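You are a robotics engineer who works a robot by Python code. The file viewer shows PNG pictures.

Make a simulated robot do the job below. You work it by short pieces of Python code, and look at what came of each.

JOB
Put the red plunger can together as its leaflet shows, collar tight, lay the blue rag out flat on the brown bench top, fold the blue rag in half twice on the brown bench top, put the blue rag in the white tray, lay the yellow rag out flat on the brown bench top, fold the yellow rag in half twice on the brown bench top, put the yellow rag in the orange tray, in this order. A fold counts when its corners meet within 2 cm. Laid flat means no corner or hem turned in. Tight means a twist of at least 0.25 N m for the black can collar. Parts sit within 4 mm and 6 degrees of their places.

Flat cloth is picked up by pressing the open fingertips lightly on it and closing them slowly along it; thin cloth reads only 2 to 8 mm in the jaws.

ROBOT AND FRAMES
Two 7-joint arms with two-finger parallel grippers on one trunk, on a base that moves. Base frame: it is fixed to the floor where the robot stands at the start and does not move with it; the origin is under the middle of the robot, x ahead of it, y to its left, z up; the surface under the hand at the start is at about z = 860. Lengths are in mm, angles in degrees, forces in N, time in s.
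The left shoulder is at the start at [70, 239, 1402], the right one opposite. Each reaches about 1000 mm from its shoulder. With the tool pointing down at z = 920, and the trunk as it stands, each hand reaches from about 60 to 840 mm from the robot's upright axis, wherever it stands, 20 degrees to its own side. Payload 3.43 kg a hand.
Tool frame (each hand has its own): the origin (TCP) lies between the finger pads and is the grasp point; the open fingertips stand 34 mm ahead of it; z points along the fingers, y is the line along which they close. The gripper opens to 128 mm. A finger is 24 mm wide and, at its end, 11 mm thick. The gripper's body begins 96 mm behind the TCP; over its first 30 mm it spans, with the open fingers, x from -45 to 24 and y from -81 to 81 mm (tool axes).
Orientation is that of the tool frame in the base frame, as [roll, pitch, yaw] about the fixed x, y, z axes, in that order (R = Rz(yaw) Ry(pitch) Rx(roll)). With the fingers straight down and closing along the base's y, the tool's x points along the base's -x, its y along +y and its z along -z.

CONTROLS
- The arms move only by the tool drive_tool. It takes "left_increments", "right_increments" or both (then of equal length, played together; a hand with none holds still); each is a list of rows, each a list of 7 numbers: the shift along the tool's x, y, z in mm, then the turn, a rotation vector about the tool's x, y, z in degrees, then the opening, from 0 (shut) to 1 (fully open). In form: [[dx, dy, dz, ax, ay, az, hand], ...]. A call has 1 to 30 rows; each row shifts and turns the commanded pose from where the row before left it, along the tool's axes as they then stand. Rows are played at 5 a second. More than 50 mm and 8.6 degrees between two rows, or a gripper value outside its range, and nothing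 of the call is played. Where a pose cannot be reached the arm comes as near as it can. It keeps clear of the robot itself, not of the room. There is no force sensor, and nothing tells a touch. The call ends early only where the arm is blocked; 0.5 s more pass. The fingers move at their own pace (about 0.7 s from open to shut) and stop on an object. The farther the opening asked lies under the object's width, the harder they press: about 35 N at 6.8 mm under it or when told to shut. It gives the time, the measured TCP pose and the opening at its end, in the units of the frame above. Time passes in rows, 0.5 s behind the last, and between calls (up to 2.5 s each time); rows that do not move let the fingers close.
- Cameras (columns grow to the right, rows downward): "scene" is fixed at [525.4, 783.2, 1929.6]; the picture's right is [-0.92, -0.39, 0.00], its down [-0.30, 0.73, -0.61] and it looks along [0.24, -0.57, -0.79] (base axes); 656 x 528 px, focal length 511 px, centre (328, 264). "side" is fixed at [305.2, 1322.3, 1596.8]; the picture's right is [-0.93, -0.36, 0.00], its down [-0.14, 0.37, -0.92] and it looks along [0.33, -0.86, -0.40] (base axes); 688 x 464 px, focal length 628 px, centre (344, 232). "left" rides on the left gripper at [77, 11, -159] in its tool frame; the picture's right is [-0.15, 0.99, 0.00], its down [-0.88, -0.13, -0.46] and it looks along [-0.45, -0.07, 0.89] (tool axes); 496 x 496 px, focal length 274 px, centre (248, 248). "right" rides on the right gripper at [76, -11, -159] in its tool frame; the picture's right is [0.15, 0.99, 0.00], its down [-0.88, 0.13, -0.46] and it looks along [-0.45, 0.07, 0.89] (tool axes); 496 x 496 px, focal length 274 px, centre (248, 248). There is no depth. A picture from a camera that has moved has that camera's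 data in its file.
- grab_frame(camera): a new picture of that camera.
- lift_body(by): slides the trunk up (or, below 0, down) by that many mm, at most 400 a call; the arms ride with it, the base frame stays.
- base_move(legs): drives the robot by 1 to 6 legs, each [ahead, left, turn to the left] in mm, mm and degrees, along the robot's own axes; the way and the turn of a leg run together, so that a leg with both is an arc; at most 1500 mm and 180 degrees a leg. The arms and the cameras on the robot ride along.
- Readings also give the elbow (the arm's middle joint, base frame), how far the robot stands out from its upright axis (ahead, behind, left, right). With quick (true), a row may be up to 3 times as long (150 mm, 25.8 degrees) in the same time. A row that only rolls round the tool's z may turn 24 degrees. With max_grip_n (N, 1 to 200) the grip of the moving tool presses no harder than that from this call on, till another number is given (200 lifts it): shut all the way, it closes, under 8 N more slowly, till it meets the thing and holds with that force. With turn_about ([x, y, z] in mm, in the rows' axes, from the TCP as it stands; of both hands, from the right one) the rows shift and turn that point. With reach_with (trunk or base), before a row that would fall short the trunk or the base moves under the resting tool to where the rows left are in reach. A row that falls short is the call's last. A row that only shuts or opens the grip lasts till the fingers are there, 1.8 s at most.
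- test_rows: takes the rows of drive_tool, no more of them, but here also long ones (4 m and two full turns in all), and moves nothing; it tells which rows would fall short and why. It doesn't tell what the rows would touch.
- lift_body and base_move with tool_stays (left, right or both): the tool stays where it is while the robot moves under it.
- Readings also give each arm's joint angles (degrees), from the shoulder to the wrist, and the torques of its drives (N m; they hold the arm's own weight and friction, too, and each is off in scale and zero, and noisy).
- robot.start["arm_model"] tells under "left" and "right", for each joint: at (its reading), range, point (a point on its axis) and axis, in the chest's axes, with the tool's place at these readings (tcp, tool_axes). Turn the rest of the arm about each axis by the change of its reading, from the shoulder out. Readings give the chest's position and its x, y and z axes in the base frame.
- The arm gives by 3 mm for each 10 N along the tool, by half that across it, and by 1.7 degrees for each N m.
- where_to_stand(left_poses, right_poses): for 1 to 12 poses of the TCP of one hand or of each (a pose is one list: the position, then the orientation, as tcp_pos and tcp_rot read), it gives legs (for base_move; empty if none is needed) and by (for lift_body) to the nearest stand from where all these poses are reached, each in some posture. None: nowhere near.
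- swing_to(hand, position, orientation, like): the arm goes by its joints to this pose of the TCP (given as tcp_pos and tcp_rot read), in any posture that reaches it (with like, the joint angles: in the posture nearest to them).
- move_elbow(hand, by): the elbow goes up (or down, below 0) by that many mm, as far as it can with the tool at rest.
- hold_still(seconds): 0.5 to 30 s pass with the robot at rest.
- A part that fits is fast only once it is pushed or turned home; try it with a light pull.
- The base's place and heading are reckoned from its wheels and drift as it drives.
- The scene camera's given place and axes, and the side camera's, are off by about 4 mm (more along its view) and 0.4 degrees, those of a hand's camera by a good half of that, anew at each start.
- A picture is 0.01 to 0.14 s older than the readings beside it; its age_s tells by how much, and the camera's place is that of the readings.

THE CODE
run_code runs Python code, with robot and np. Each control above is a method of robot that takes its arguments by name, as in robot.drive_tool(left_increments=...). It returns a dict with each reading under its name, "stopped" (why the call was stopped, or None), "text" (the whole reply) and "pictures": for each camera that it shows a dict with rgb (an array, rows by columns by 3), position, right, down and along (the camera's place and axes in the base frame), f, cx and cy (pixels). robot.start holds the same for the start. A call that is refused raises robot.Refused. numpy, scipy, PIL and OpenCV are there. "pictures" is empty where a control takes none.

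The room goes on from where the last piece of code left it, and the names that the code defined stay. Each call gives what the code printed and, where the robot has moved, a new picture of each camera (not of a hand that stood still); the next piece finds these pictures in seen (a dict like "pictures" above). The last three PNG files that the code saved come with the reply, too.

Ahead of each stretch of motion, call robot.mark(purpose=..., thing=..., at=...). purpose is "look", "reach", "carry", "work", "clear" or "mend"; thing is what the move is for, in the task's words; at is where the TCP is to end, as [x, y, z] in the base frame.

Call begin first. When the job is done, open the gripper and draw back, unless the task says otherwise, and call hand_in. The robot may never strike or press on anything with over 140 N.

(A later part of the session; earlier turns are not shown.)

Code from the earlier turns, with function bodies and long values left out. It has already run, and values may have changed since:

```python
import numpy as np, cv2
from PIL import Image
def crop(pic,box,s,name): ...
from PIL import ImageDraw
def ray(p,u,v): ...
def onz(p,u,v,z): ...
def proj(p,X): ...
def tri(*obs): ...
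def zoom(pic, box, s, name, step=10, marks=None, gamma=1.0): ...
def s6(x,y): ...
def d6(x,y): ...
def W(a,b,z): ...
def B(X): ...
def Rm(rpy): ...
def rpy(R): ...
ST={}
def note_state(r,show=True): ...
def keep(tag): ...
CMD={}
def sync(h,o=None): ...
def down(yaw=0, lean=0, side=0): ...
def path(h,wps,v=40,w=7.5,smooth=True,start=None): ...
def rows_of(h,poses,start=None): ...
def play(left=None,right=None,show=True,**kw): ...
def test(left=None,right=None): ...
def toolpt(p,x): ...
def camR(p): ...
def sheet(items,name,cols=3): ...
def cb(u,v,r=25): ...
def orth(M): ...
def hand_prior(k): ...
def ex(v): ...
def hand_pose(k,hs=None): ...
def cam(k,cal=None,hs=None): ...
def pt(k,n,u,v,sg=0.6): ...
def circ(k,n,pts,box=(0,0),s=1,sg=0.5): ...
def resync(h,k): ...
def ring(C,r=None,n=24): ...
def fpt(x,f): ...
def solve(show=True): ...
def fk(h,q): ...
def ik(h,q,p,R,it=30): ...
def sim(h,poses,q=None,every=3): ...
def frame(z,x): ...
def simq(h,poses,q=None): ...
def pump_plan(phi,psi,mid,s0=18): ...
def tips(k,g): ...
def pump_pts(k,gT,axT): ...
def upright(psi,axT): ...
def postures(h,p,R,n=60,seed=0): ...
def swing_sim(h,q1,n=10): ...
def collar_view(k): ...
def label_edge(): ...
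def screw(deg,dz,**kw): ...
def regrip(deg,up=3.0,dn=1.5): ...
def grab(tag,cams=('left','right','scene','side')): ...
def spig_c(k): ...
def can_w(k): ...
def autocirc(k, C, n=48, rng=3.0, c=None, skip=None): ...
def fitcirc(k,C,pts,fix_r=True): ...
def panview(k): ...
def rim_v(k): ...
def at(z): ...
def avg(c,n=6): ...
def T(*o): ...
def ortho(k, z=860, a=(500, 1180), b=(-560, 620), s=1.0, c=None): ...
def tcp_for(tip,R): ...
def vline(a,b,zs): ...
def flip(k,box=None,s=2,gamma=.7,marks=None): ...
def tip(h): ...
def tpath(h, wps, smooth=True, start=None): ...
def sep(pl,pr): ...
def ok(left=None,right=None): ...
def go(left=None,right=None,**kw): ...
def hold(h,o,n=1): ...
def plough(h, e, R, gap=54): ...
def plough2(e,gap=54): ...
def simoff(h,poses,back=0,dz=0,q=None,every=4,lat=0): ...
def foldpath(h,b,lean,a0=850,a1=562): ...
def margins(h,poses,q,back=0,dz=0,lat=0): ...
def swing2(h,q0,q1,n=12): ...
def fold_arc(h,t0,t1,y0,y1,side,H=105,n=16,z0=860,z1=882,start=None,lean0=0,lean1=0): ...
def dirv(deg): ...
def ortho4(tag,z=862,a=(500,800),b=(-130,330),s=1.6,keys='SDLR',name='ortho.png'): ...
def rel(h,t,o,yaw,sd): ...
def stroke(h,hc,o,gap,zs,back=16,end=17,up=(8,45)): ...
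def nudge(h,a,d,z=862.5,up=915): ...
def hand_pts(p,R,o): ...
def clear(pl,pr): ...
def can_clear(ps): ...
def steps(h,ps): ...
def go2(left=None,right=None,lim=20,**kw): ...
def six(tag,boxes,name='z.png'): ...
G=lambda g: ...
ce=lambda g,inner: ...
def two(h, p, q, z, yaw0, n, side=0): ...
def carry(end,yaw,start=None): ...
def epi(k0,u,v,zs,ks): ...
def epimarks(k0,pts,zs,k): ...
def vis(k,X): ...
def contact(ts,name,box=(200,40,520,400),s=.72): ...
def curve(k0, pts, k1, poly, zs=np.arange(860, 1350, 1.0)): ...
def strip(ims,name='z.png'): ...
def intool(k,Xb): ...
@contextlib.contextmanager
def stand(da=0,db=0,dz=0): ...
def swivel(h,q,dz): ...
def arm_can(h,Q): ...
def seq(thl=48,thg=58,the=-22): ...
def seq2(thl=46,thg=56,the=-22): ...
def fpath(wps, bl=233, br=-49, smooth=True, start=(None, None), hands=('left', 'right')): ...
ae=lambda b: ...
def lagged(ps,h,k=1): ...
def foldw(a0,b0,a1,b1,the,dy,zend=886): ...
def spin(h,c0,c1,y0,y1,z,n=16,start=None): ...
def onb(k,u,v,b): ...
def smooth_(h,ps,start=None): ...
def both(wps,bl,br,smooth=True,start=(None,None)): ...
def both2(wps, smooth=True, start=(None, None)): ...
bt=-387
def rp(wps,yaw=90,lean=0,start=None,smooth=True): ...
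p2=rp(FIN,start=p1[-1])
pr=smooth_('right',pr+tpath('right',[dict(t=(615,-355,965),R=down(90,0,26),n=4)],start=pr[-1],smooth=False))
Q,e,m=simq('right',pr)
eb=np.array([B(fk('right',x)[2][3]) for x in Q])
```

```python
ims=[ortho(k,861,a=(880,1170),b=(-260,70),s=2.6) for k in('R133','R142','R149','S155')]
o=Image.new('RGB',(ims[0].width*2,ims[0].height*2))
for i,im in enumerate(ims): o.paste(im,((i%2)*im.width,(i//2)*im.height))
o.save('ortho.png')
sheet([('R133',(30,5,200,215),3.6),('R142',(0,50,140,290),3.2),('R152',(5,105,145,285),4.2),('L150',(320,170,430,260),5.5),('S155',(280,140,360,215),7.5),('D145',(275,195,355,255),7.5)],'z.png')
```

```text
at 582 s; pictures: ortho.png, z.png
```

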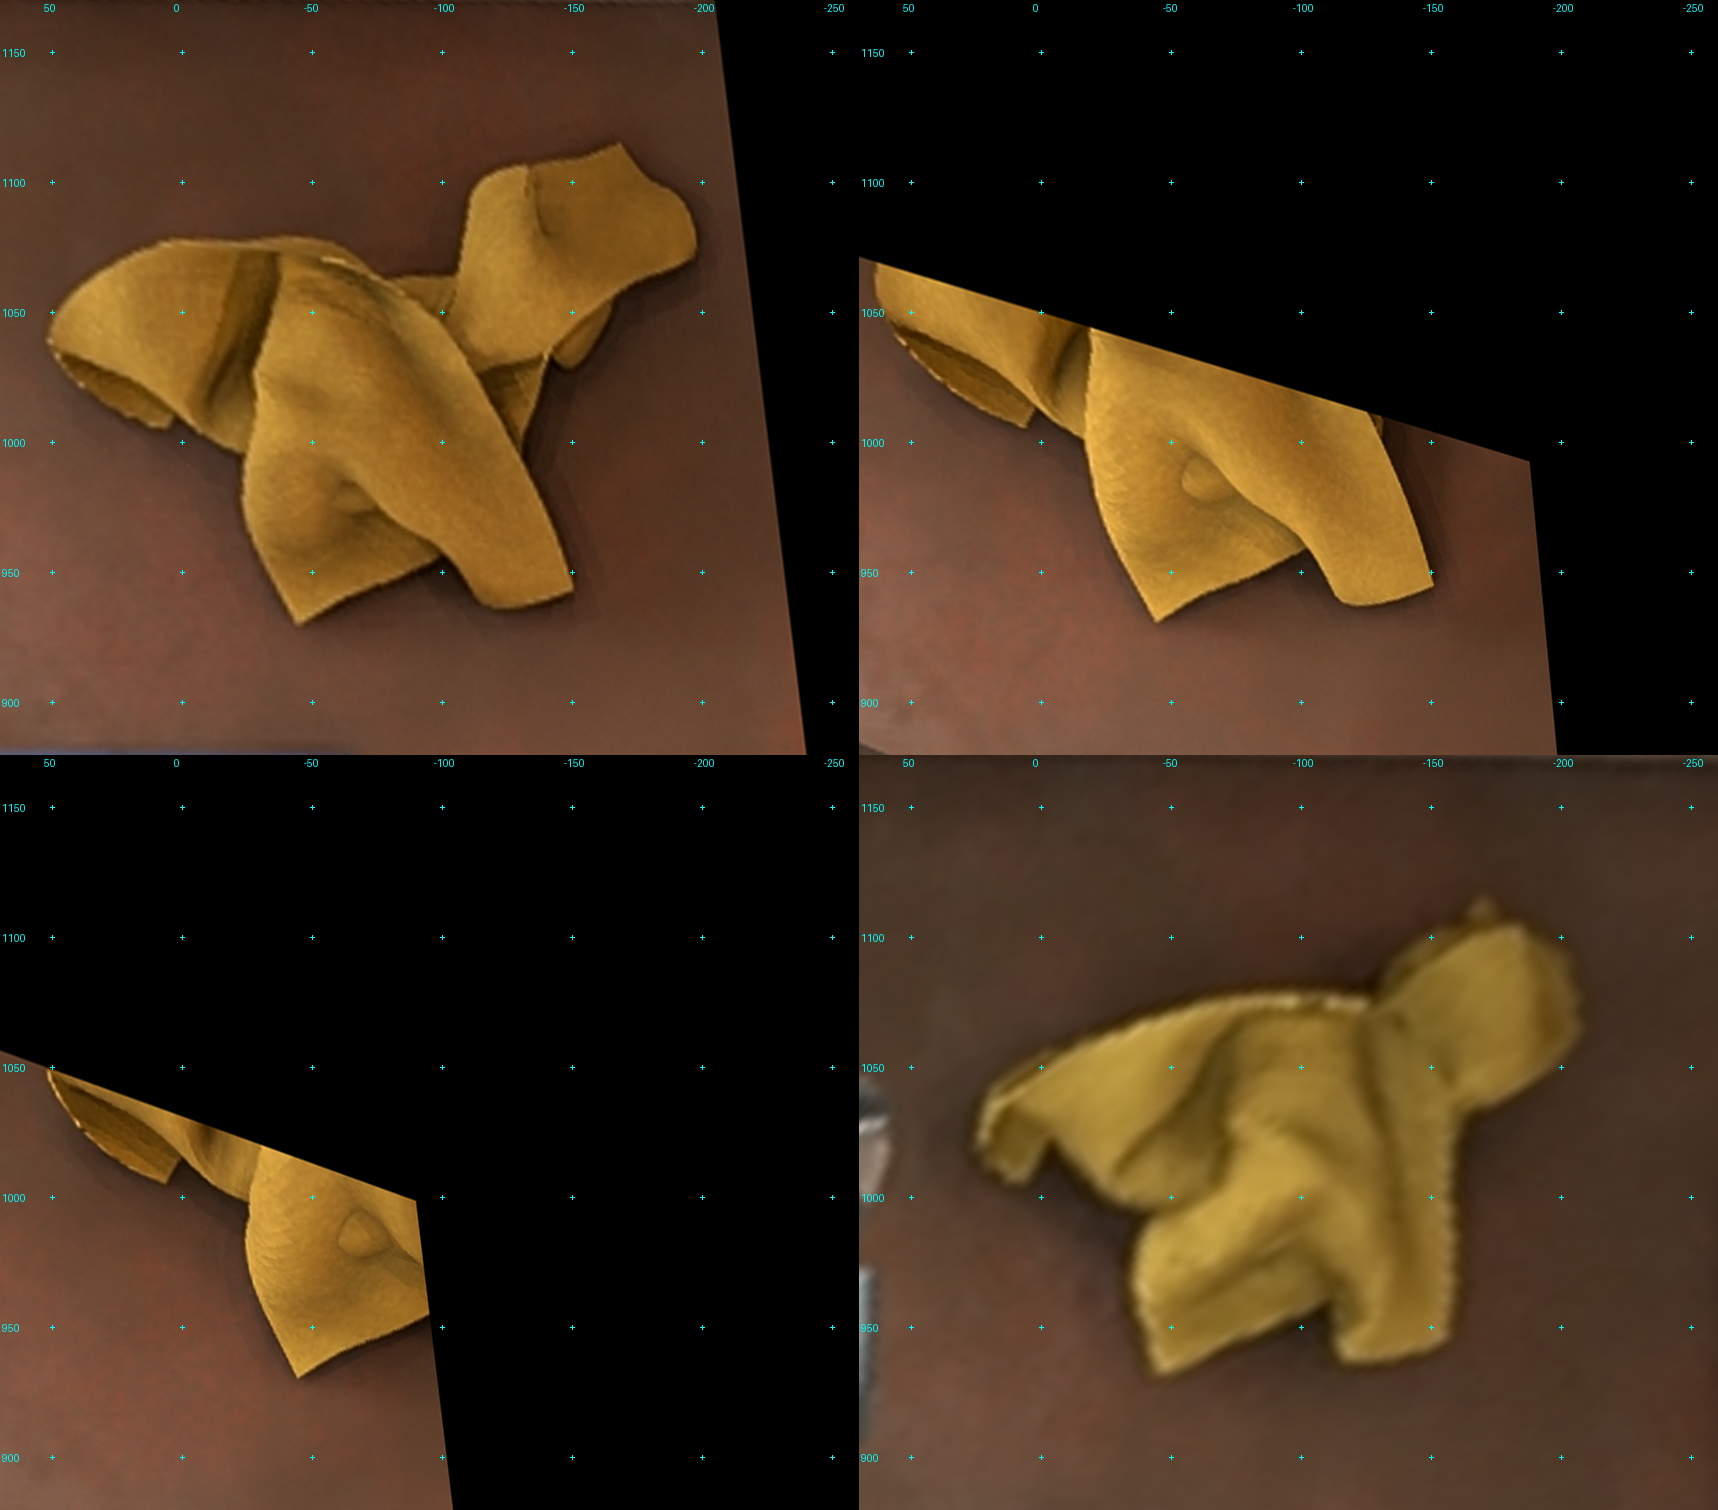

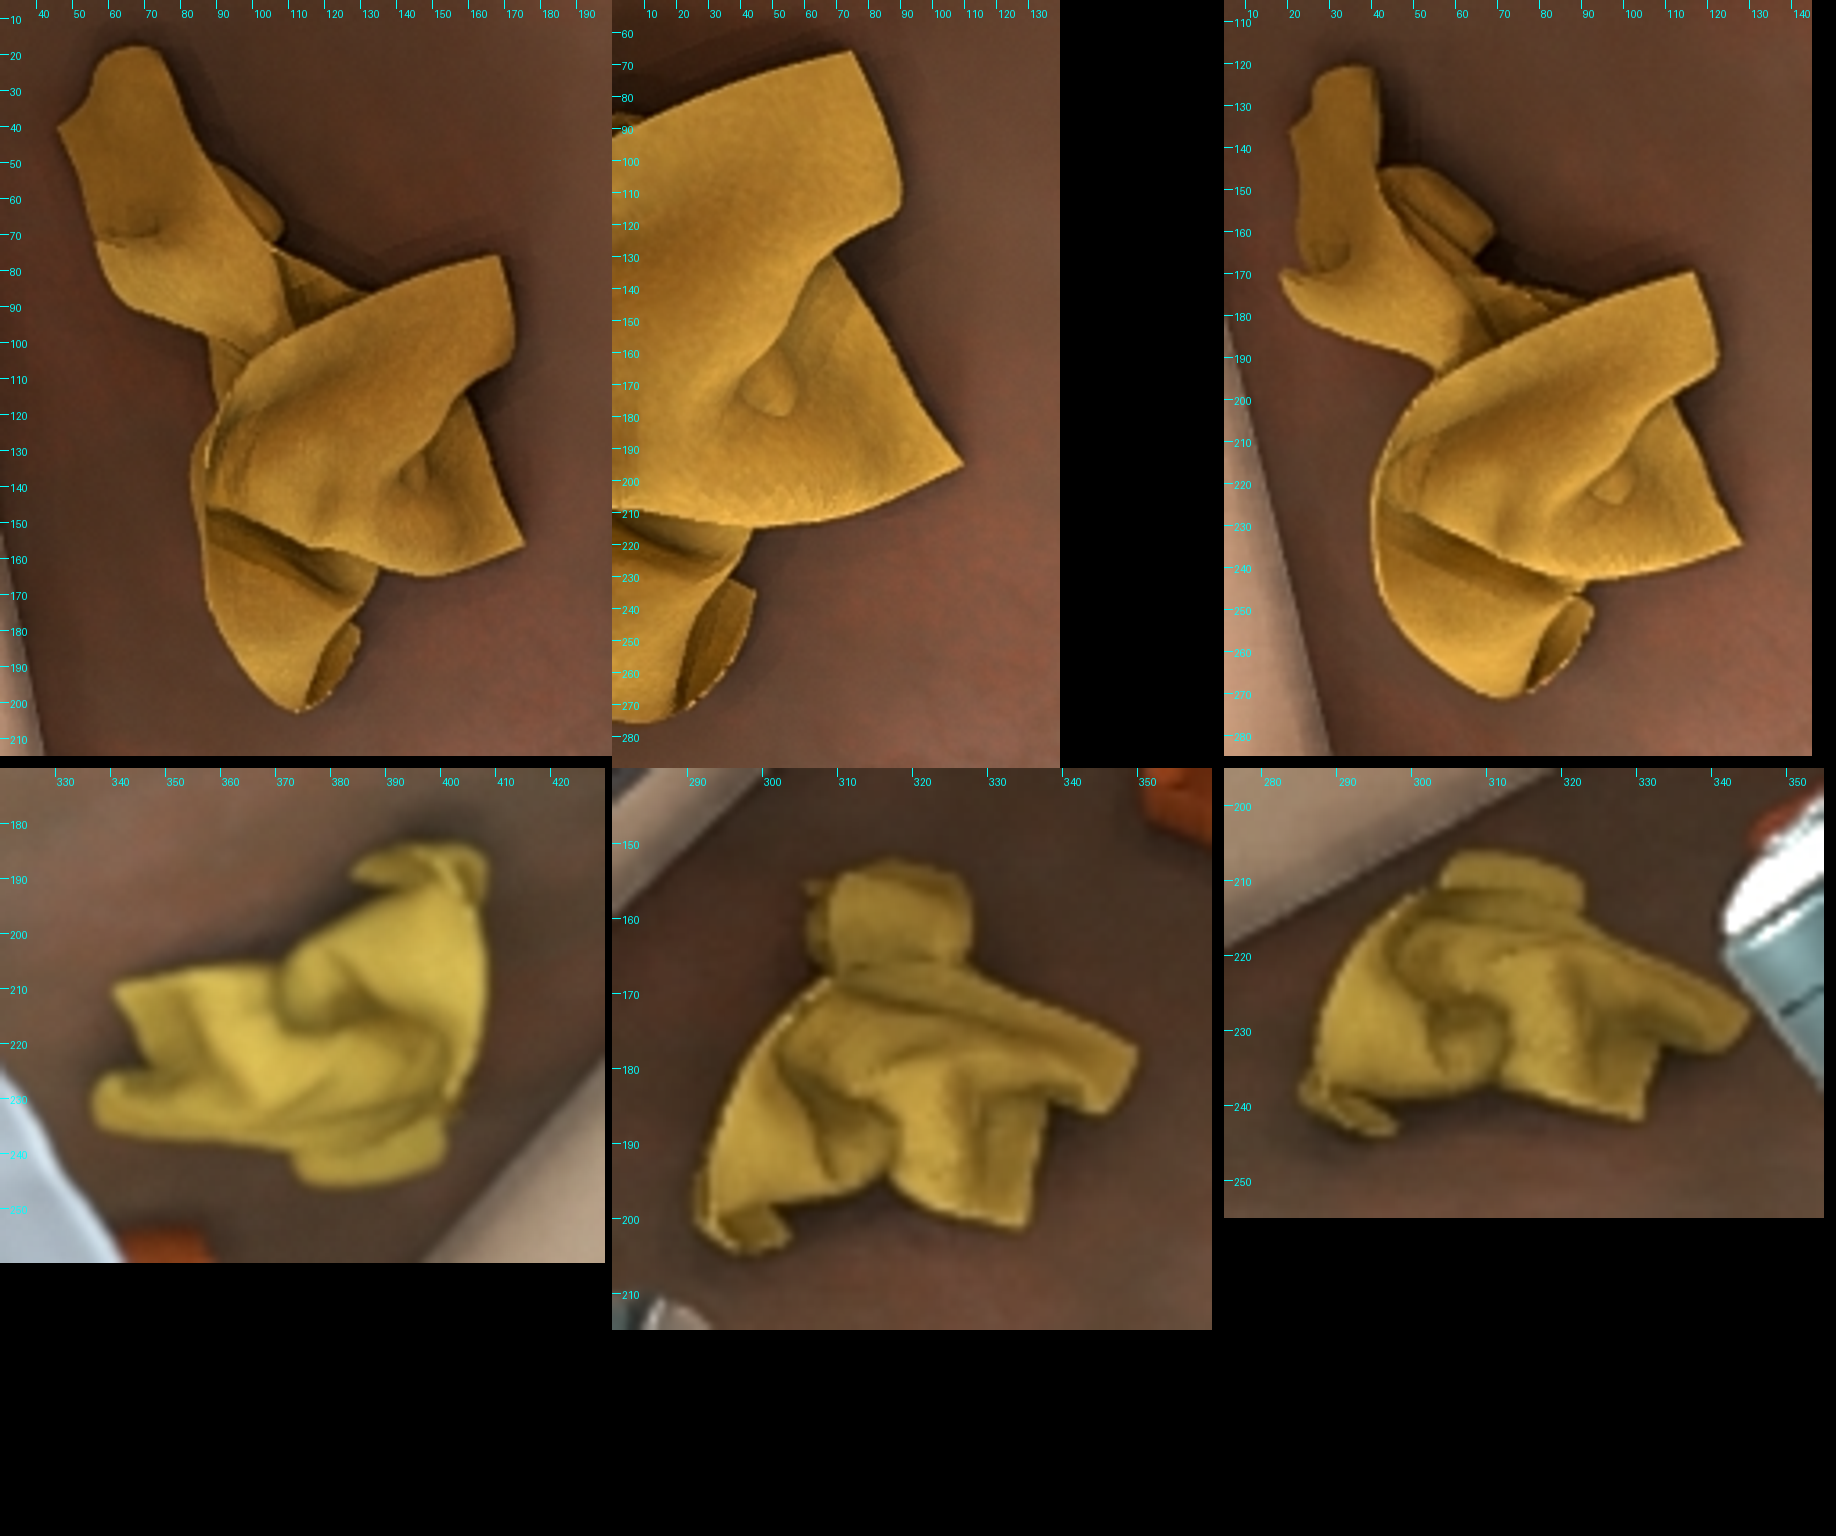

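```python
def view(k,c,span,size=620,gamma=.8):
    # re-projected close-up of bench point c, upright
    cm=cam(k);o=np.array(cm['position']);X=W(*c);f=X-o;dist=np.linalg.norm(f);f/=dist
    r=np.cross(f,[0,0,1.]);r/=np.linalg.norm(r);dn=np.cross(f,r)
    s=np.linspace(-span/2,span/2,size);uu,vv=np.meshgrid(s,s[int(size*.12):int(size*.88)])
    P=X+uu[...,None]*r+vv[...,None]*dn;uv=proj(cm,P).astype(np.float32)-.5
    rgb=(255*(cm['rgb']/255.)**gamma).astype(np.uint8)
    im=Image.fromarray(cv2.remap(rgb,uv[...,0],uv[...,1],cv2.INTER_CUBIC));ImageDraw.Draw(im).text((4,4),k,fill=(255,255,255));return im
def grid(ims,cols=3,name='z.png'):
    o=Image.new('RGB',(ims[0].width*cols,ims[0].height*((len(ims)+cols-1)//cols)))
    for i,im in enumerate(ims): o.paste(im,((i%cols)*im.width,(i//cols)*im.height))
    o.save(name)
grid([view(k,(990,-85,880),260) for k in('R134','R137','R143','R146','R151','R152','R153','R154','R155','L146','L150','L133')])
```

```text
at 582 s; pictures: z.png
```

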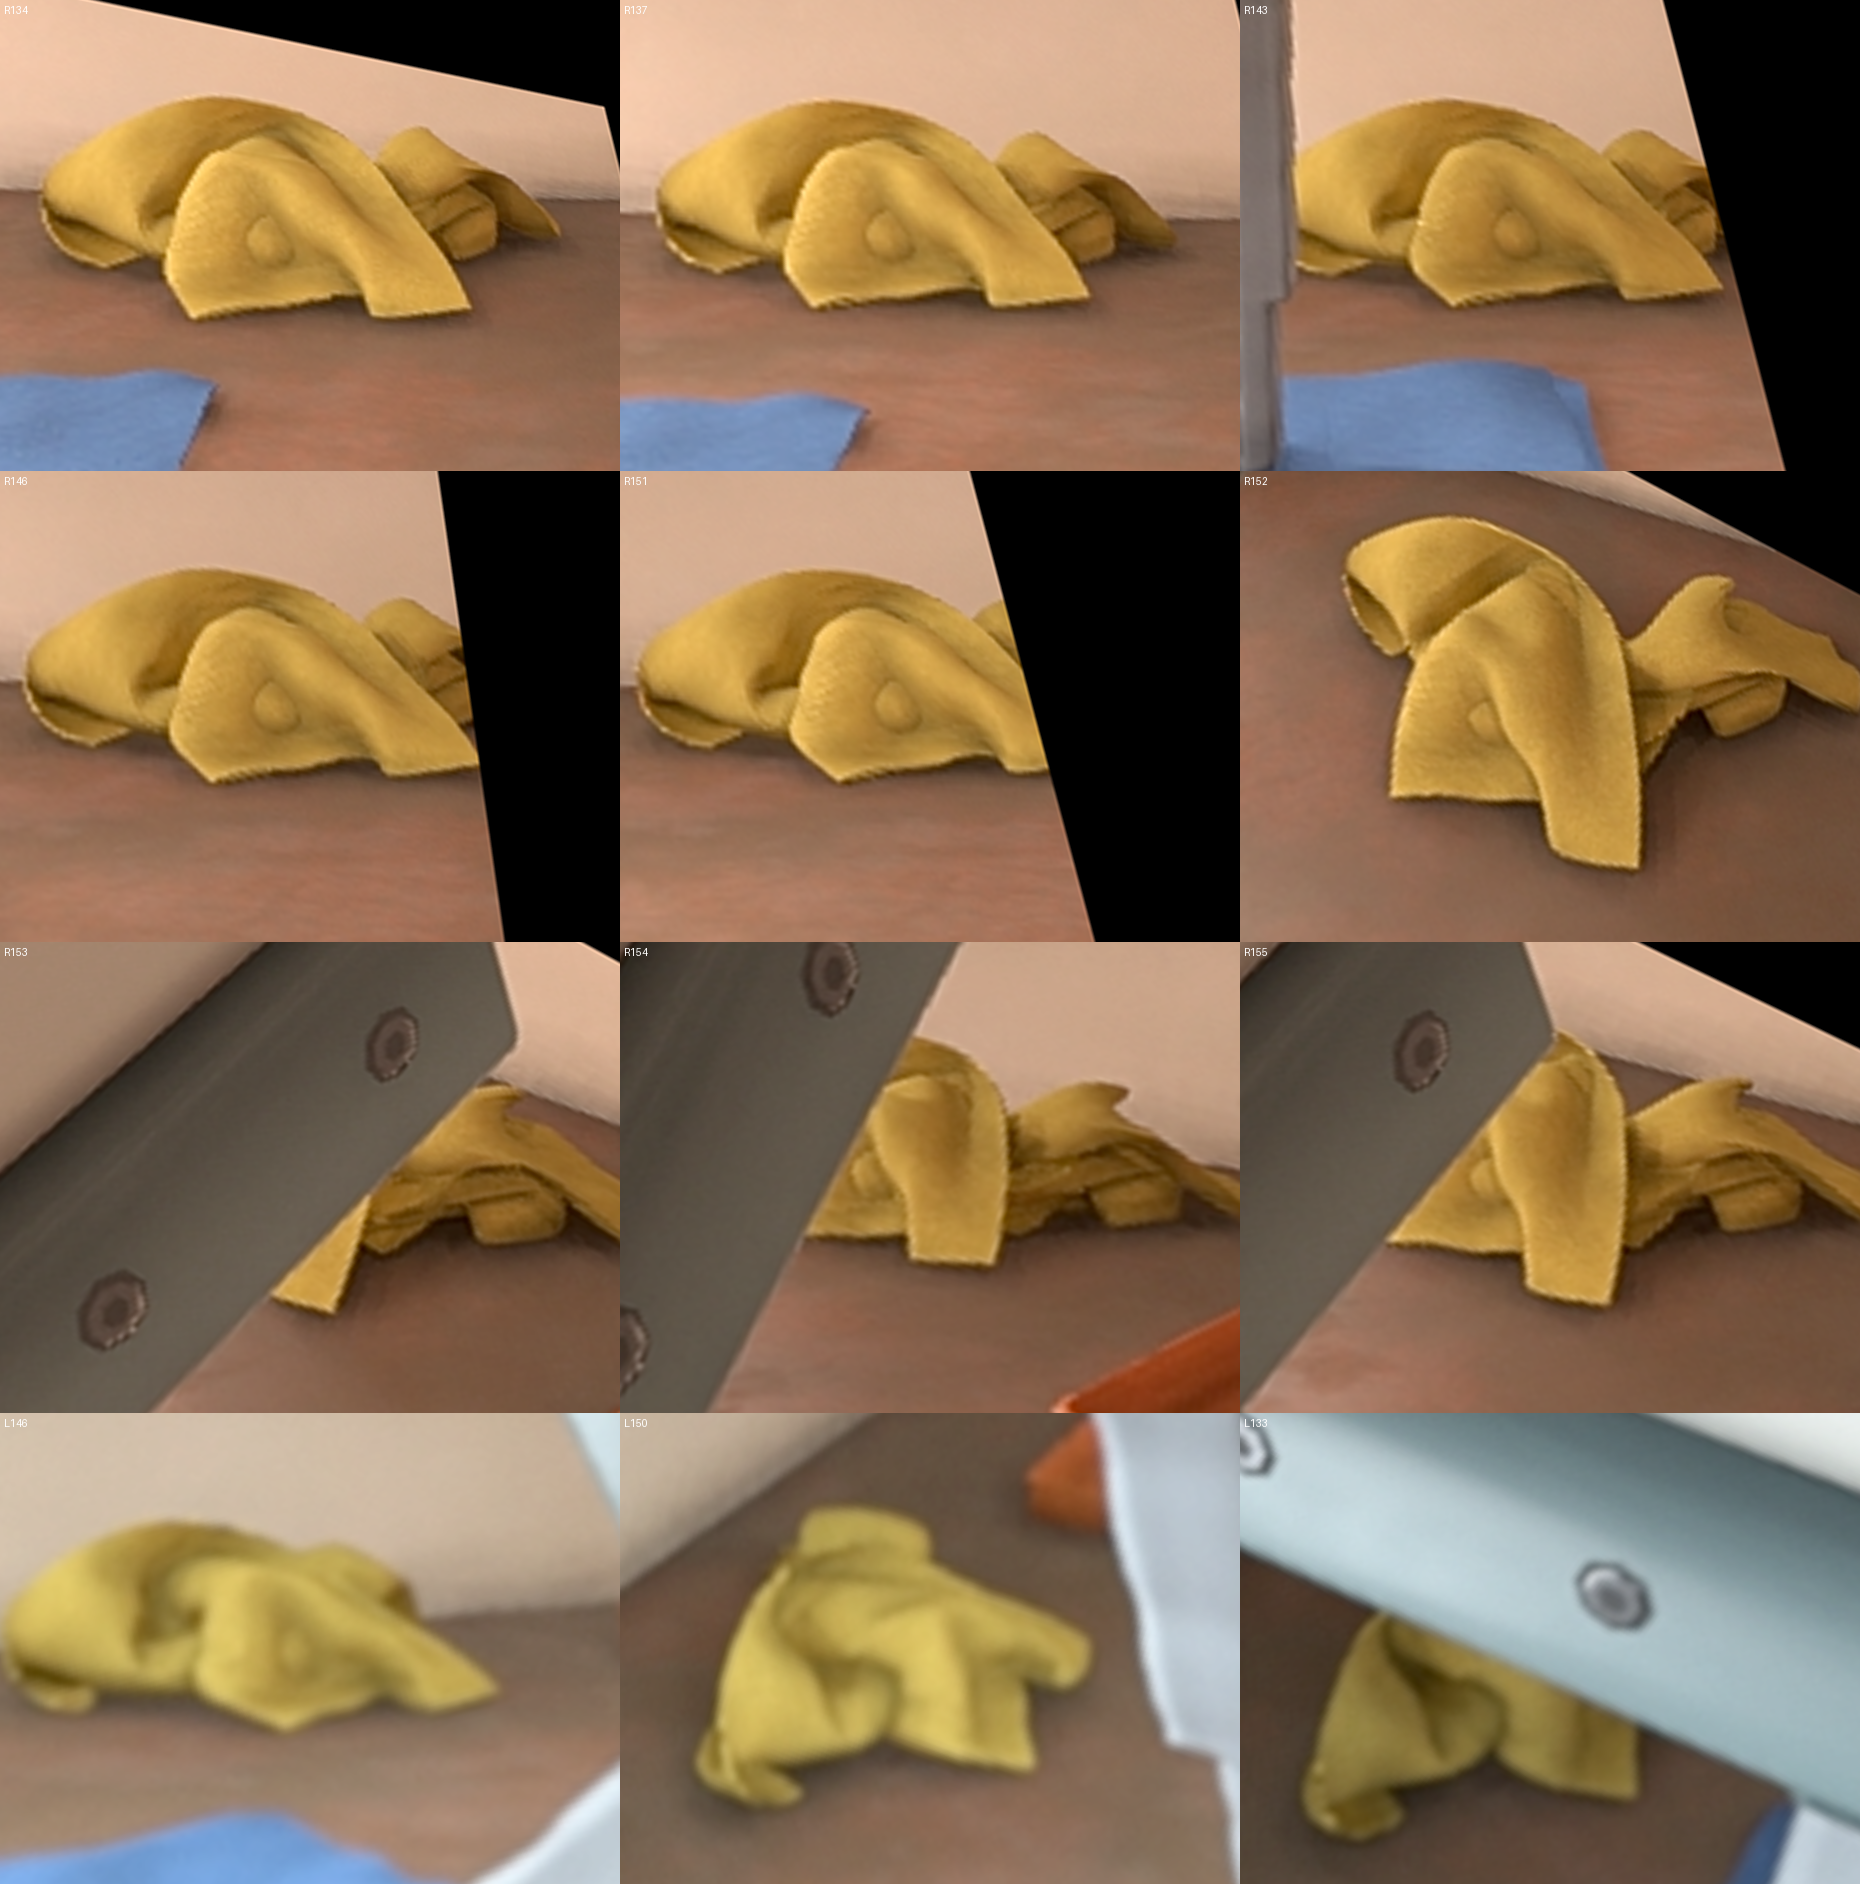

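```python
def hd(h,head,th,lean=0):
    # fingers tilted by th toward the heading head (deg, bench frame)
    return down(270+head,lean,-th) if h=='left' else down(90+head,lean,th)
def pw(h,c,z,head,th,n,**k):
    # waypoint by the contact point of the shut lower fingertip
    t=np.array(c,float)+8*np.cos(np.radians(th))*np.array([np.cos(np.radians(head)),np.sin(np.radians(head))])
    return dict(t=(*t,z+9.5*np.sin(np.radians(th))),R=hd(h,head,th),n=n,**k)
al=tpath('left',[pw('left',(850,50),1030,-30,40,11,o=0.)])
ar=tpath('right',[pw('right',(720,-290),1010,5,32,4,o=G(16)),pw('right',(880,-165),1010,20,42,7,o=0.)])
print(ok(al,ar),steps('left',al),steps('right',ar),clear(al,ar),min(can_clear(al)))
dz=np.array([0,0,-90.])
q0={};
for h,p in(('left',al),('right',ar)):
    Q,e,m=simq(h,p);q0[h]=Q[-1];eb=np.array([B(fk(h,x)[2][3]) for x in Q]);print(h,e,m,arm_can(h,Q),eb[:,1].min(),Q[-1].round())
with stand(0,0,-90):
    bl=tpath('left',[pw('left',(950,-50),885,-33,50,5),pw('left',(955,-53),858,-33,50,3),pw('left',(800,110),858,-25,48,8)],start=(al[-1][0]+dz,*al[-1][1:]))
    br_=tpath('right',[pw('right',(950,-139),885,20,45,5),pw('right',(955,-137),858,20,45,3),pw('right',(810,-130),858,15,45,8)],start=(ar[-1][0]+dz,*ar[-1][1:]))
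    print(clear(bl,br_))
    for h,p in(('left',bl),('right',br_)):
        Q,e,m=simq(h,p,q0[h]);eb=np.array([B(fk(h,x)[2][3]) for x in Q]);print(h,e,m,arm_can(h,Q),eb[7].round(),eb[-1].round(),Q[7].round(),Q[-1].round())
```

```text
True (np.float64(24.6), np.float64(4.9)) (np.float64(33.8), np.float64(2.6)) [577, 540, 504, 469, 431, 391, 352, 305, 259, 214, 172, 153] 114
left 0.22194960398688035 [114.  30.  72.  44.  83.  38. 129.] 116 448.0 [ 56.   7. -75.  87.  27. -68. -43.]
right 0.2656653952461397 [ 47.  62. 125.  30. 115.  46.  81.] 585 -419.5 [ 26.  39. -22.  93.  45. -62. -91.]
[142, 120, 98, 77, 55, 44, 43, 41, 49, 66, 83, 100, 118, 136, 153, 171, 180]
left 0.29701093200593925 [106.   9.  71.  35. 138.  50. 119.] -16 [ 565.  294. 1143.] [ 502.  508. 1050.] [ 56. -14. -76.  37.  24. -31. -53.] [ 40.  15. -74.  96.   4. -63. -34.]
right 0.22327045996851197 [ 77.  53. 122.  41. 119.  54.  72.] 511 [ 446. -252. 1060.] [ 314. -290. 1021.] [  32.   30.  -25.   73.   45.  -50. -100.] [ 11.  35. -19. 103.  30. -56. -81.]
at 582 s; pictures: scene, side
```

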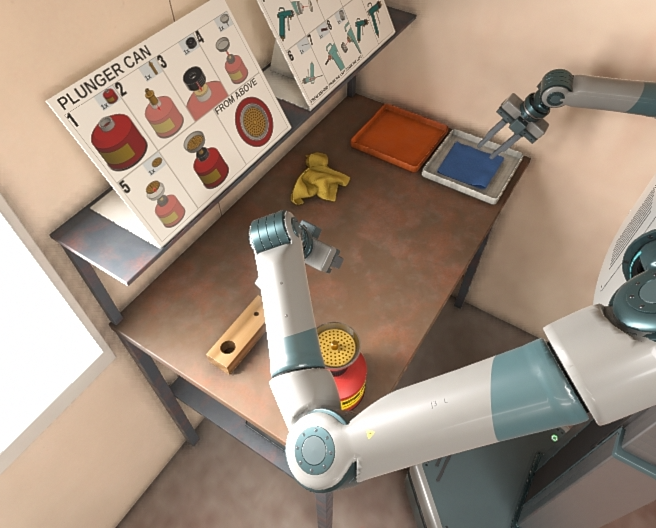

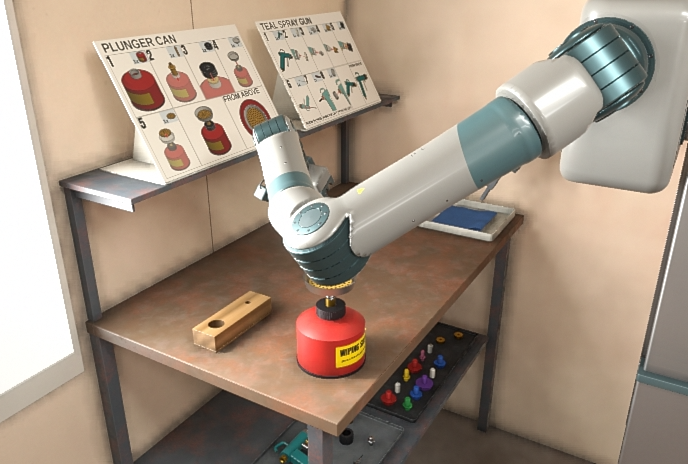

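```python
for dzt in(-70,-90):
  for up in(60,120,180):
    dz=np.array([0,0,dzt*1.])
    q=swivel('left',q0['left'],up)
    with stand(0,0,dzt):
        bl=tpath('left',[pw('left',(950,-50),885,-33,48,5),pw('left',(955,-53),858,-33,48,3),pw('left',(800,110),858,-22,28,8)],start=(al[-1][0]+dz,*al[-1][1:]))
        Q,e,m=simq('left',bl,q);eb=np.array([B(fk('left',x)[2][3]) for x in Q]);print(dzt,up,round(e,1),m,'can',arm_can('left',Q),eb[0].round(),eb[7].round(),eb[-1].round(),Q[7].round(),Q[-1].round())
    # trunk back up, then on to the front edge
    q2,_=ik('left',Q[-1],*bl[-1][:2])
    cl=tpath('left',[pw('left',(570,233),858,0,40,10),dict(t=(540,236,836),R=hd('left',0,52),n=5)],start=bl[-1])
    Q,e,m=simq('left',cl,q2);print('     front',round(e,1),m,'can',arm_can('left',Q),B(fk('left',Q[-1])[2][3]).round())
```

```text
-70 60 0.2 [104.   6.  55.  26. 126.  49. 122.] can 47 [ 614.  446. 1209.] [ 568.  271. 1185.] [ 592.  471. 1172.] [ 60. -17. -92.  28.  38. -25. -50.] [ 60.  10. -92.  85.  36. -66. -27.]
     front 0.2 [ 93.  32.  39.  28. 134.  19. 147.] can 48 [ 402.  555. 1087.]
-70 120 0.2 [ 95.   6.  40.  26. 118.  56. 130.] can 83 [ 635.  438. 1267.] [ 575.  268. 1200.] [ 621.  461. 1228.] [  64.  -17. -106.   28.   46.  -22.  -42.] [  70.    9. -106.   85.   42.  -59.  -16.]
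     front 0.2 [104.  31.  25.  28. 129.  13. 143.] can 63 [ 465.  524. 1115.]
-70 180 0.2 [ 86.   4.  25.  26. 110.  65. 138.] can 120 [ 648.  417. 1323.] [ 580.  262. 1215.] [ 641.  433. 1288.] [  67.  -19. -121.   28.   54.  -19.  -34.] [  79.    5. -121.   85.   46.  -50.   -5.]
     front 0.2 [ 98.  27.  13.  28. 125.  10. 131.] can 64 [ 511.  482. 1143.]
-90 60 0.3 [104.   9.  56.  33. 127.  47. 126.] can 39 [ 614.  447. 1190.] [ 580.  289. 1171.] [ 596.  475. 1160.] [ 61. -14. -91.  35.  36. -29. -46.] [ 61.  11. -91.  87.  37. -68. -27.]
     front 0.2 [ 93.  32.  39.  28. 134.  19. 147.] can 48 [ 400.  556. 1087.]
-90 120 0.3 [ 95.   8.  41.  33. 121.  55. 135.] can 79 [ 636.  439. 1248.] [ 589.  286. 1191.] [ 625.  465. 1221.] [  66.  -15. -106.   35.   43.  -26.  -37.] [  71.    9. -106.   87.   43.  -60.  -16.]
     front 0.2 [104.  31.  25.  28. 129.  13. 143.] can 64 [ 466.  524. 1115.]
-90 180 0.3 [ 86.   7.  26.  33. 115.  64. 144.] can 118 [ 648.  417. 1305.] [ 595.  277. 1212.] [ 644.  436. 1283.] [  70.  -16. -120.   35.   49.  -22.  -28.] [  81.    5. -121.   87.   48.  -51.   -5.]
     front 0.2 [ 98.  26.  13.  28. 125.  10. 131.] can 64 [ 512.  481. 1144.]
at 582 s; pictures: none, as the robot has not moved
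```

```python
robot.mark(purpose='reach',thing='yellow rag, two near corners',at=[float(x) for x in W(935,-95,888)])
r=go2(al,ar)
r=note_state(robot.move_elbow(hand='left',by=140),False)
z0={h:ST[h+'_tcp_pos'][2] for h in('left','right')}
r=note_state(robot.lift_body(by=-80))
for h in('left','right'):
    print(h,ST[h+'_tcp_pos'][2]-z0[h]);sync(h)
bl=tpath('left',[pw('left',(946,-48),884,-33,48,6)]);br_=tpath('right',[pw('right',(946,-140),886,20,45,6)])
Q,e,m=simq('left',bl);print(e,m,arm_can('left',Q));assert arm_can('left',Q)>60
r=go2(bl,br_)
grab(156)
ortho4(156,z=861,a=(890,1100),b=(-220,60),s=3,keys='SDLR')
```

```text
clear 153 can 114 [(np.float64(24.6), np.float64(4.9)), (np.float64(33.8), np.float64(2.6))]
t 585.5 stopped None
  left [834.6, -82.0, 1062.4] bench [ 836.7   56.9 1062.4] [140.0, 0.0, 50.6] gap 0.0 q [55.7, 6.9, -74.8, 87.4, 26.3, -68.7, -42.3] elb [ 582.  449. 1224.]
  right [824.7, -311.9, 1043.0] bench [ 864.9 -171.5 1043. ] [-137.9, 0.2, -79.5] gap 0.0 q [25.4, 39.2, -21.5, 93.8, 45.7, -61.5, -90.8] elb [ 390. -309. 1162.]
  err left [ 0.3 -1.   0.2] [-0.  -0.   0.1] tq [16.85, -3.67, 12.15, 5.88, -0.48, 0.46, -0.14]
  err right [ 0.7 -0.8  1.4] [ 0.22 -0.03 -0.  ] tq [20.48, 15.87, 6.97, 6.08, -0.04, 1.18, -0.04]
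t 588.8 stopped None
  left [834.9, -82.6, 982.7] bench [837.1  56.3 982.7] [139.9, -0.1, 50.6] gap 0.0 q [78.6, 6.4, -107.6, 87.3, 37.5, -53.2, -14.8] elb [ 641.  443. 1283.]
  right [823.2, -311.3, 962.1] bench [ 863.3 -171.2  962.1] [-137.9, 0.2, -79.6] gap 0.0 q [25.3, 38.9, -20.9, 93.9, 45.5, -61.9, -91.2] elb [ 393. -310. 1080.]
left -78.89999999999986
right -80.49999999999989
0.2961676362546499 [ 92.  11.  38.  41. 125.  64. 144.] 127
clear 44 can 204 [(np.float64(24.7), np.float64(1.4)), (np.float64(13.9), np.float64(0.5))]
t 591.7 stopped None
  left [910.5, -189.5, 912.8] bench [929.3 -36.6 912.8] [132.0, 0.3, 47.6] gap 0.0 q [68.6, -11.4, -108.1, 44.9, 37.9, -29.2, -27.9] elb [ 604.  313. 1216.]
  right [894.2, -295.5, 915.9] bench [ 930.7 -143.9  915.9] [-135.2, 0.1, -79.3] gap 0.0 q [31.2, 31.2, -24.8, 77.4, 44.5, -52.2, -98.5] elb [ 436. -256. 1073.]
  err left [-0.   0.5 -1. ] [-0.25  0.16  0.1 ] tq [19.56, -3.65, 9.8, 1.24, -0.27, 0.22, -0.14]
  err right [ 2.   2.4 -0.9] [0.03 0.22 0.2 ] tq [23.08, 13.43, 5.81, 7.33, -0.07, 1.09, -0.08]
at 592 s; pictures: scene, right, left, side, ortho.png
```

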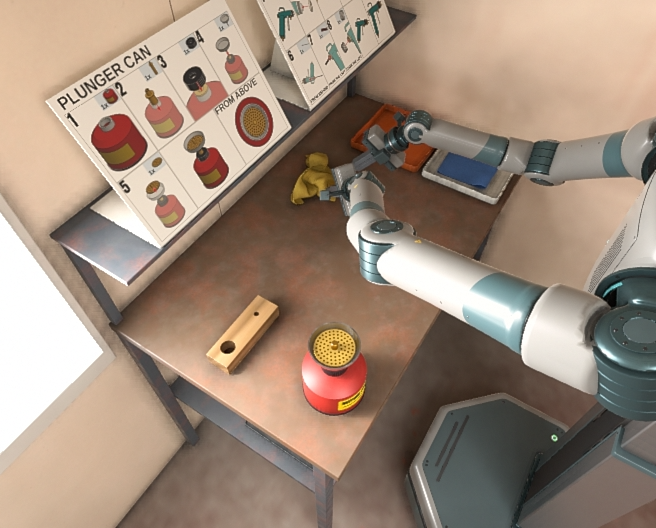

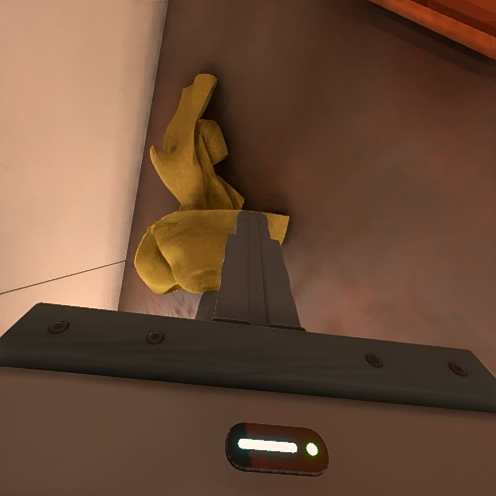

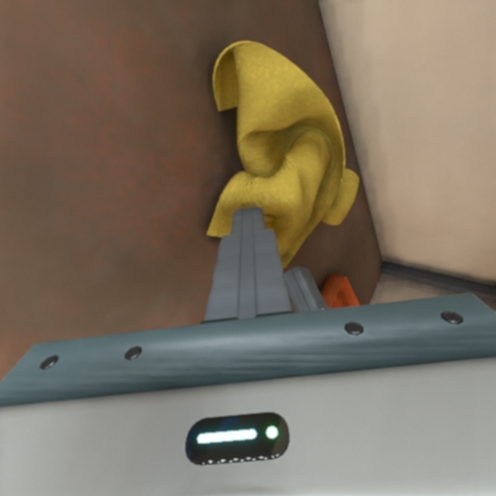

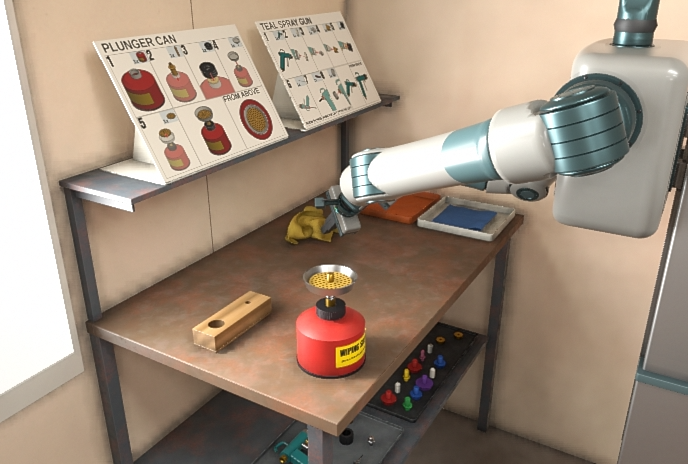

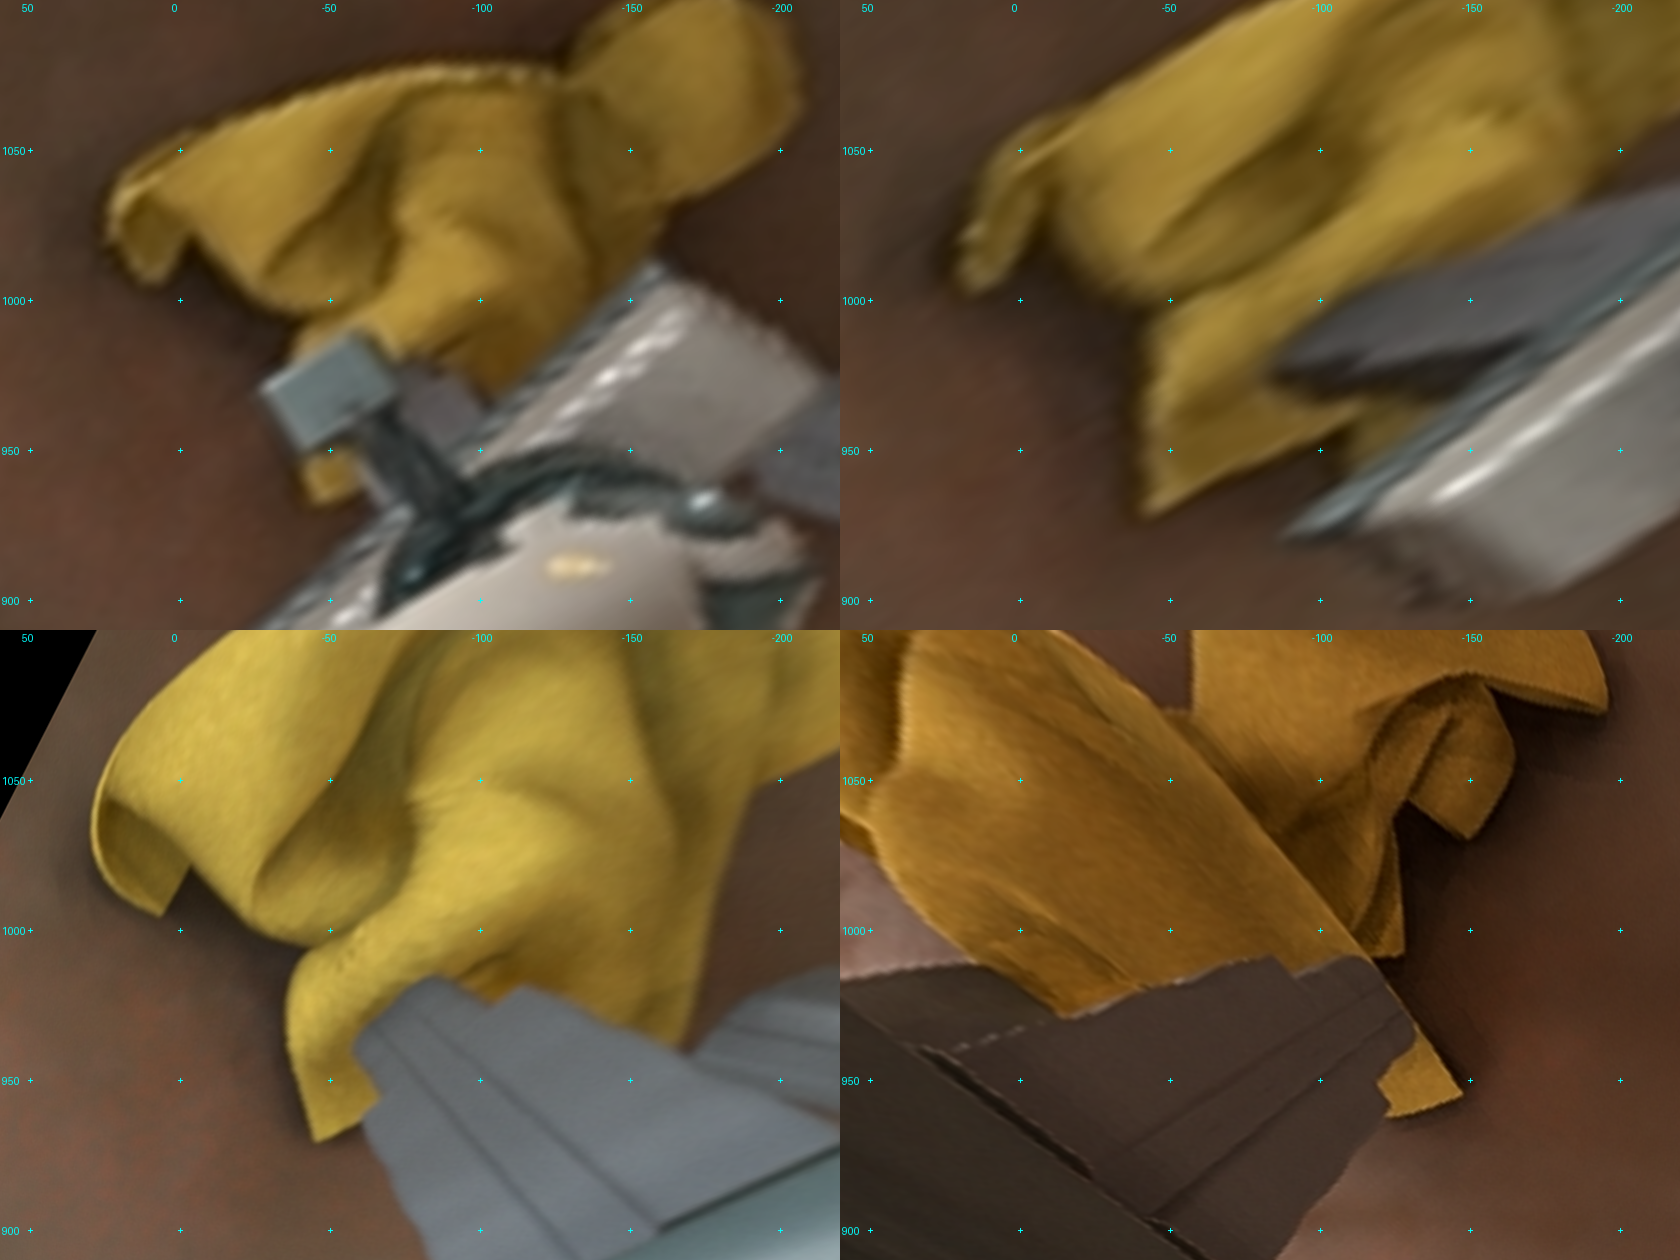

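```python
bl=tpath('left',[pw('left',(951,-54),866,-33,48,2),pw('left',(951,-54),858,-33,48,2)]);br_=tpath('right',[pw('right',(951,-138),868,20,45,2),pw('right',(951,-138),858,20,45,2)])
r=go2(bl,br_)
ez=[ST[h+'_tcp_pos'][2]-CMD[h][0][2] for h in('left','right')];print(ez)
grab(157)
six(157,[('L',(170,130,330,290)),('R',(170,130,330,290))])
```

```text
clear 36 can 285 [(np.float64(9.8), np.float64(0.0)), (np.float64(9.4), np.float64(0.0))]
t 593.2 stopped None
  left [913.9, -196.9, 892.7] bench [933.9 -43.4 892.7] [131.5, 0.2, 47.5] gap 0.0 q [65.6, -15.6, -109.0, 34.1, 42.1, -23.7, -33.7] elb [ 584.  284. 1201.]
  right [898.2, -295.8, 891.8] bench [ 934.7 -143.5  891.8] [-134.7, -0.1, -79.4] gap 0.0 q [31.5, 29.7, -25.5, 72.7, 45.3, -48.4, -101.2] elb [ 438. -251. 1072.]
  err left [-0.4 -0.2  4.9] [-0.44 -0.31  0.  ] tq [13.34, -3.6, 4.05, 0.68, 0.38, -0.97, -0.23]
  err right [1.  0.8 3. ] [ 0.01 -0.32  0.1 ] tq [19.17, 10.97, 3.32, 4.65, -0.06, 0.03, -0.09]
[np.float64(4.889683541763588), np.float64(3.040855018385173)]
at 593 s; pictures: scene, right, left, side, z.png
```

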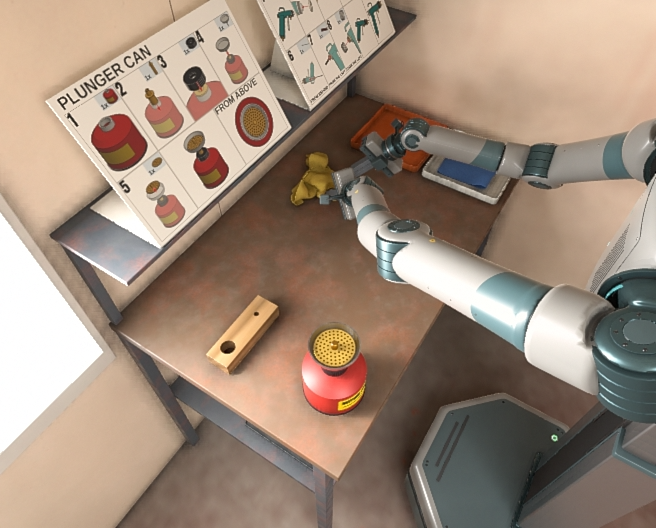

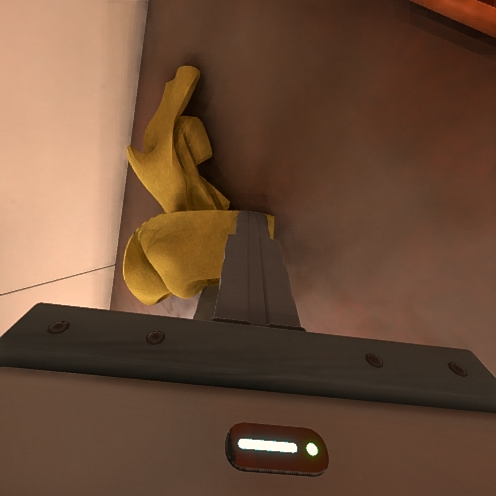

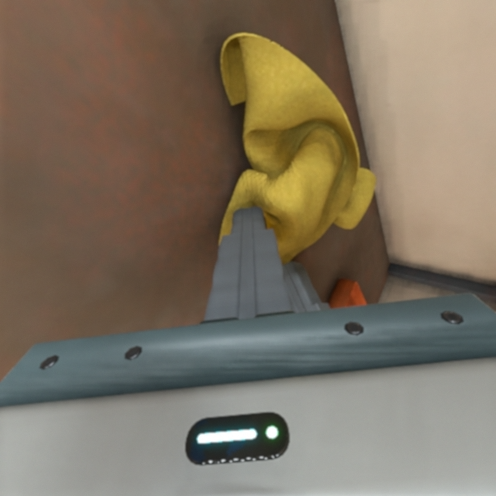

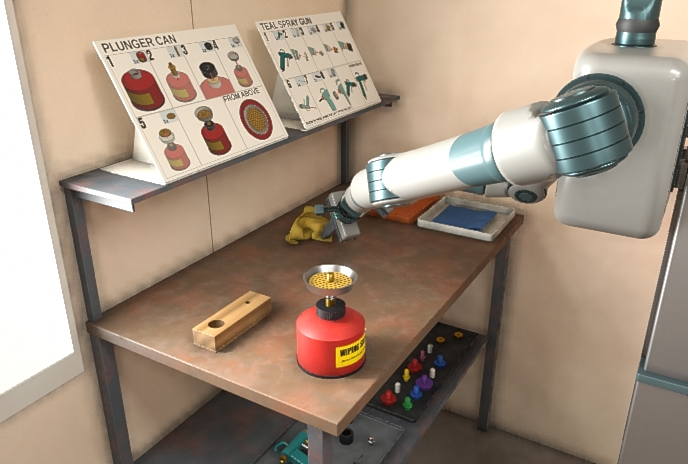

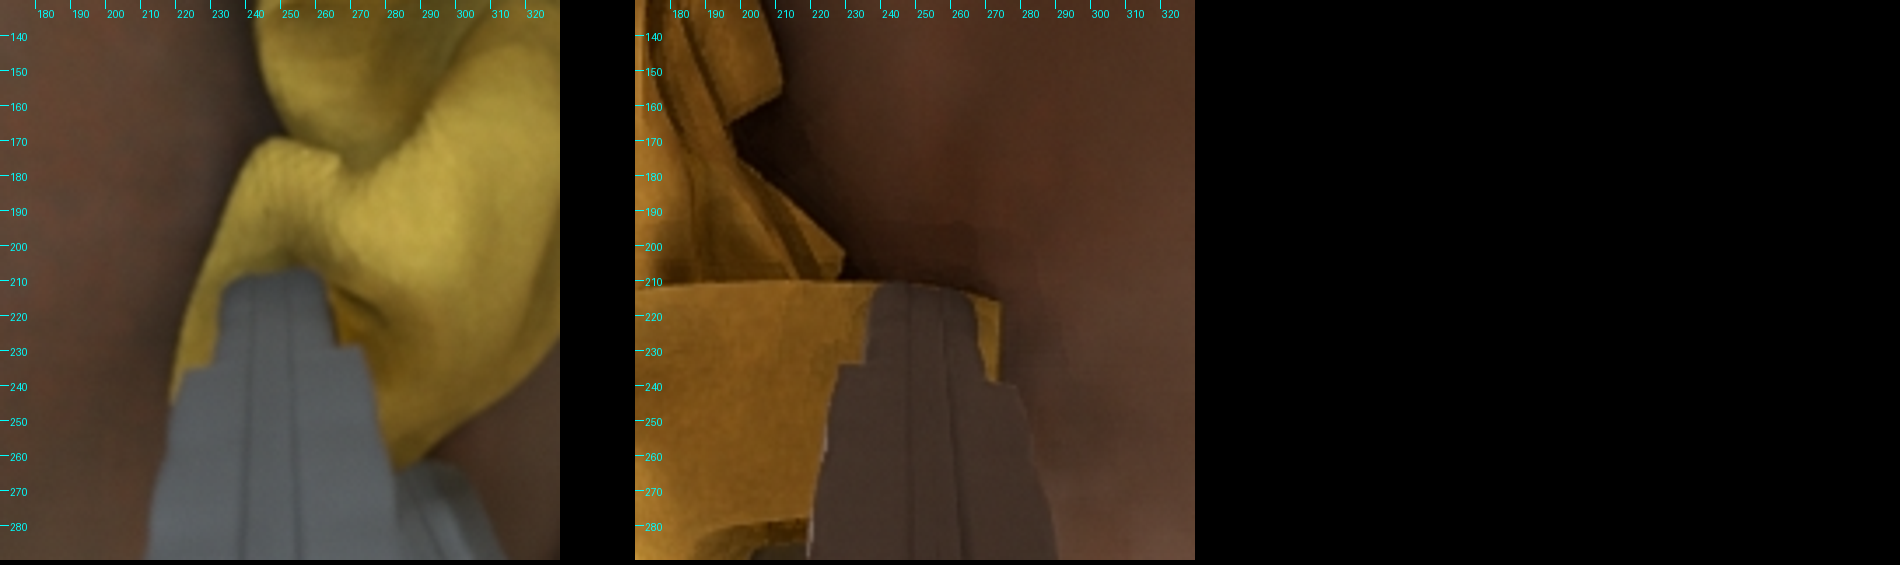

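```python
robot.mark(purpose='work',thing='yellow rag, draw open',at=[float(x) for x in W(845,-50,890)])
bl=tpath('left',[pw('left',(860,20),858.5,-30,38,7)]);br_=tpath('right',[pw('right',(862,-130),858,18,42,7)])
Q,e,m=simq('left',bl);print(e,m,arm_can('left',Q));assert arm_can('left',Q)>60
r=go2(bl,br_)
grab(158)
ortho4(158,z=861,a=(810,1130),b=(-220,100),s=2.6,keys='SDLR')
```

```text
0.17032146944020624 [100.   8.  37.  34. 121.  70. 138.] 101
clear 39 can 222 [(np.float64(16.0), np.float64(1.5)), (np.float64(12.6), np.float64(0.5))]
t 595.5 stopped None
  left [839.6, -112.9, 893.3] bench [846.7  27.2 893.3] [141.7, 0.3, 50.2] gap 0.0 q [71.0, -0.4, -110.0, 71.1, 36.8, -45.2, -18.3] elb [ 623.  394. 1226.]
  right [814.4, -271.8, 895.1] bench [ 848.1 -133.7  895.1] [-137.2, -0.2, -81.5] gap 0.0 q [19.7, 33.8, -22.3, 92.8, 36.6, -55.9, -87.9] elb [ 366. -278. 1045.]
  err left [-0.6 -0.1  2.2] [-0.41 -0.11 -0.3 ] tq [16.72, -1.52, 9.63, 2.41, 0.29, -0.37, -0.14]
  err right [2.1 1.5 5.5] [ 0.06 -0.82  0.  ] tq [13.05, 15.1, 2.79, 4.8, 0.02, -0.67, -0.01]
at 595 s; pictures: scene, right, left, side, ortho.png
```

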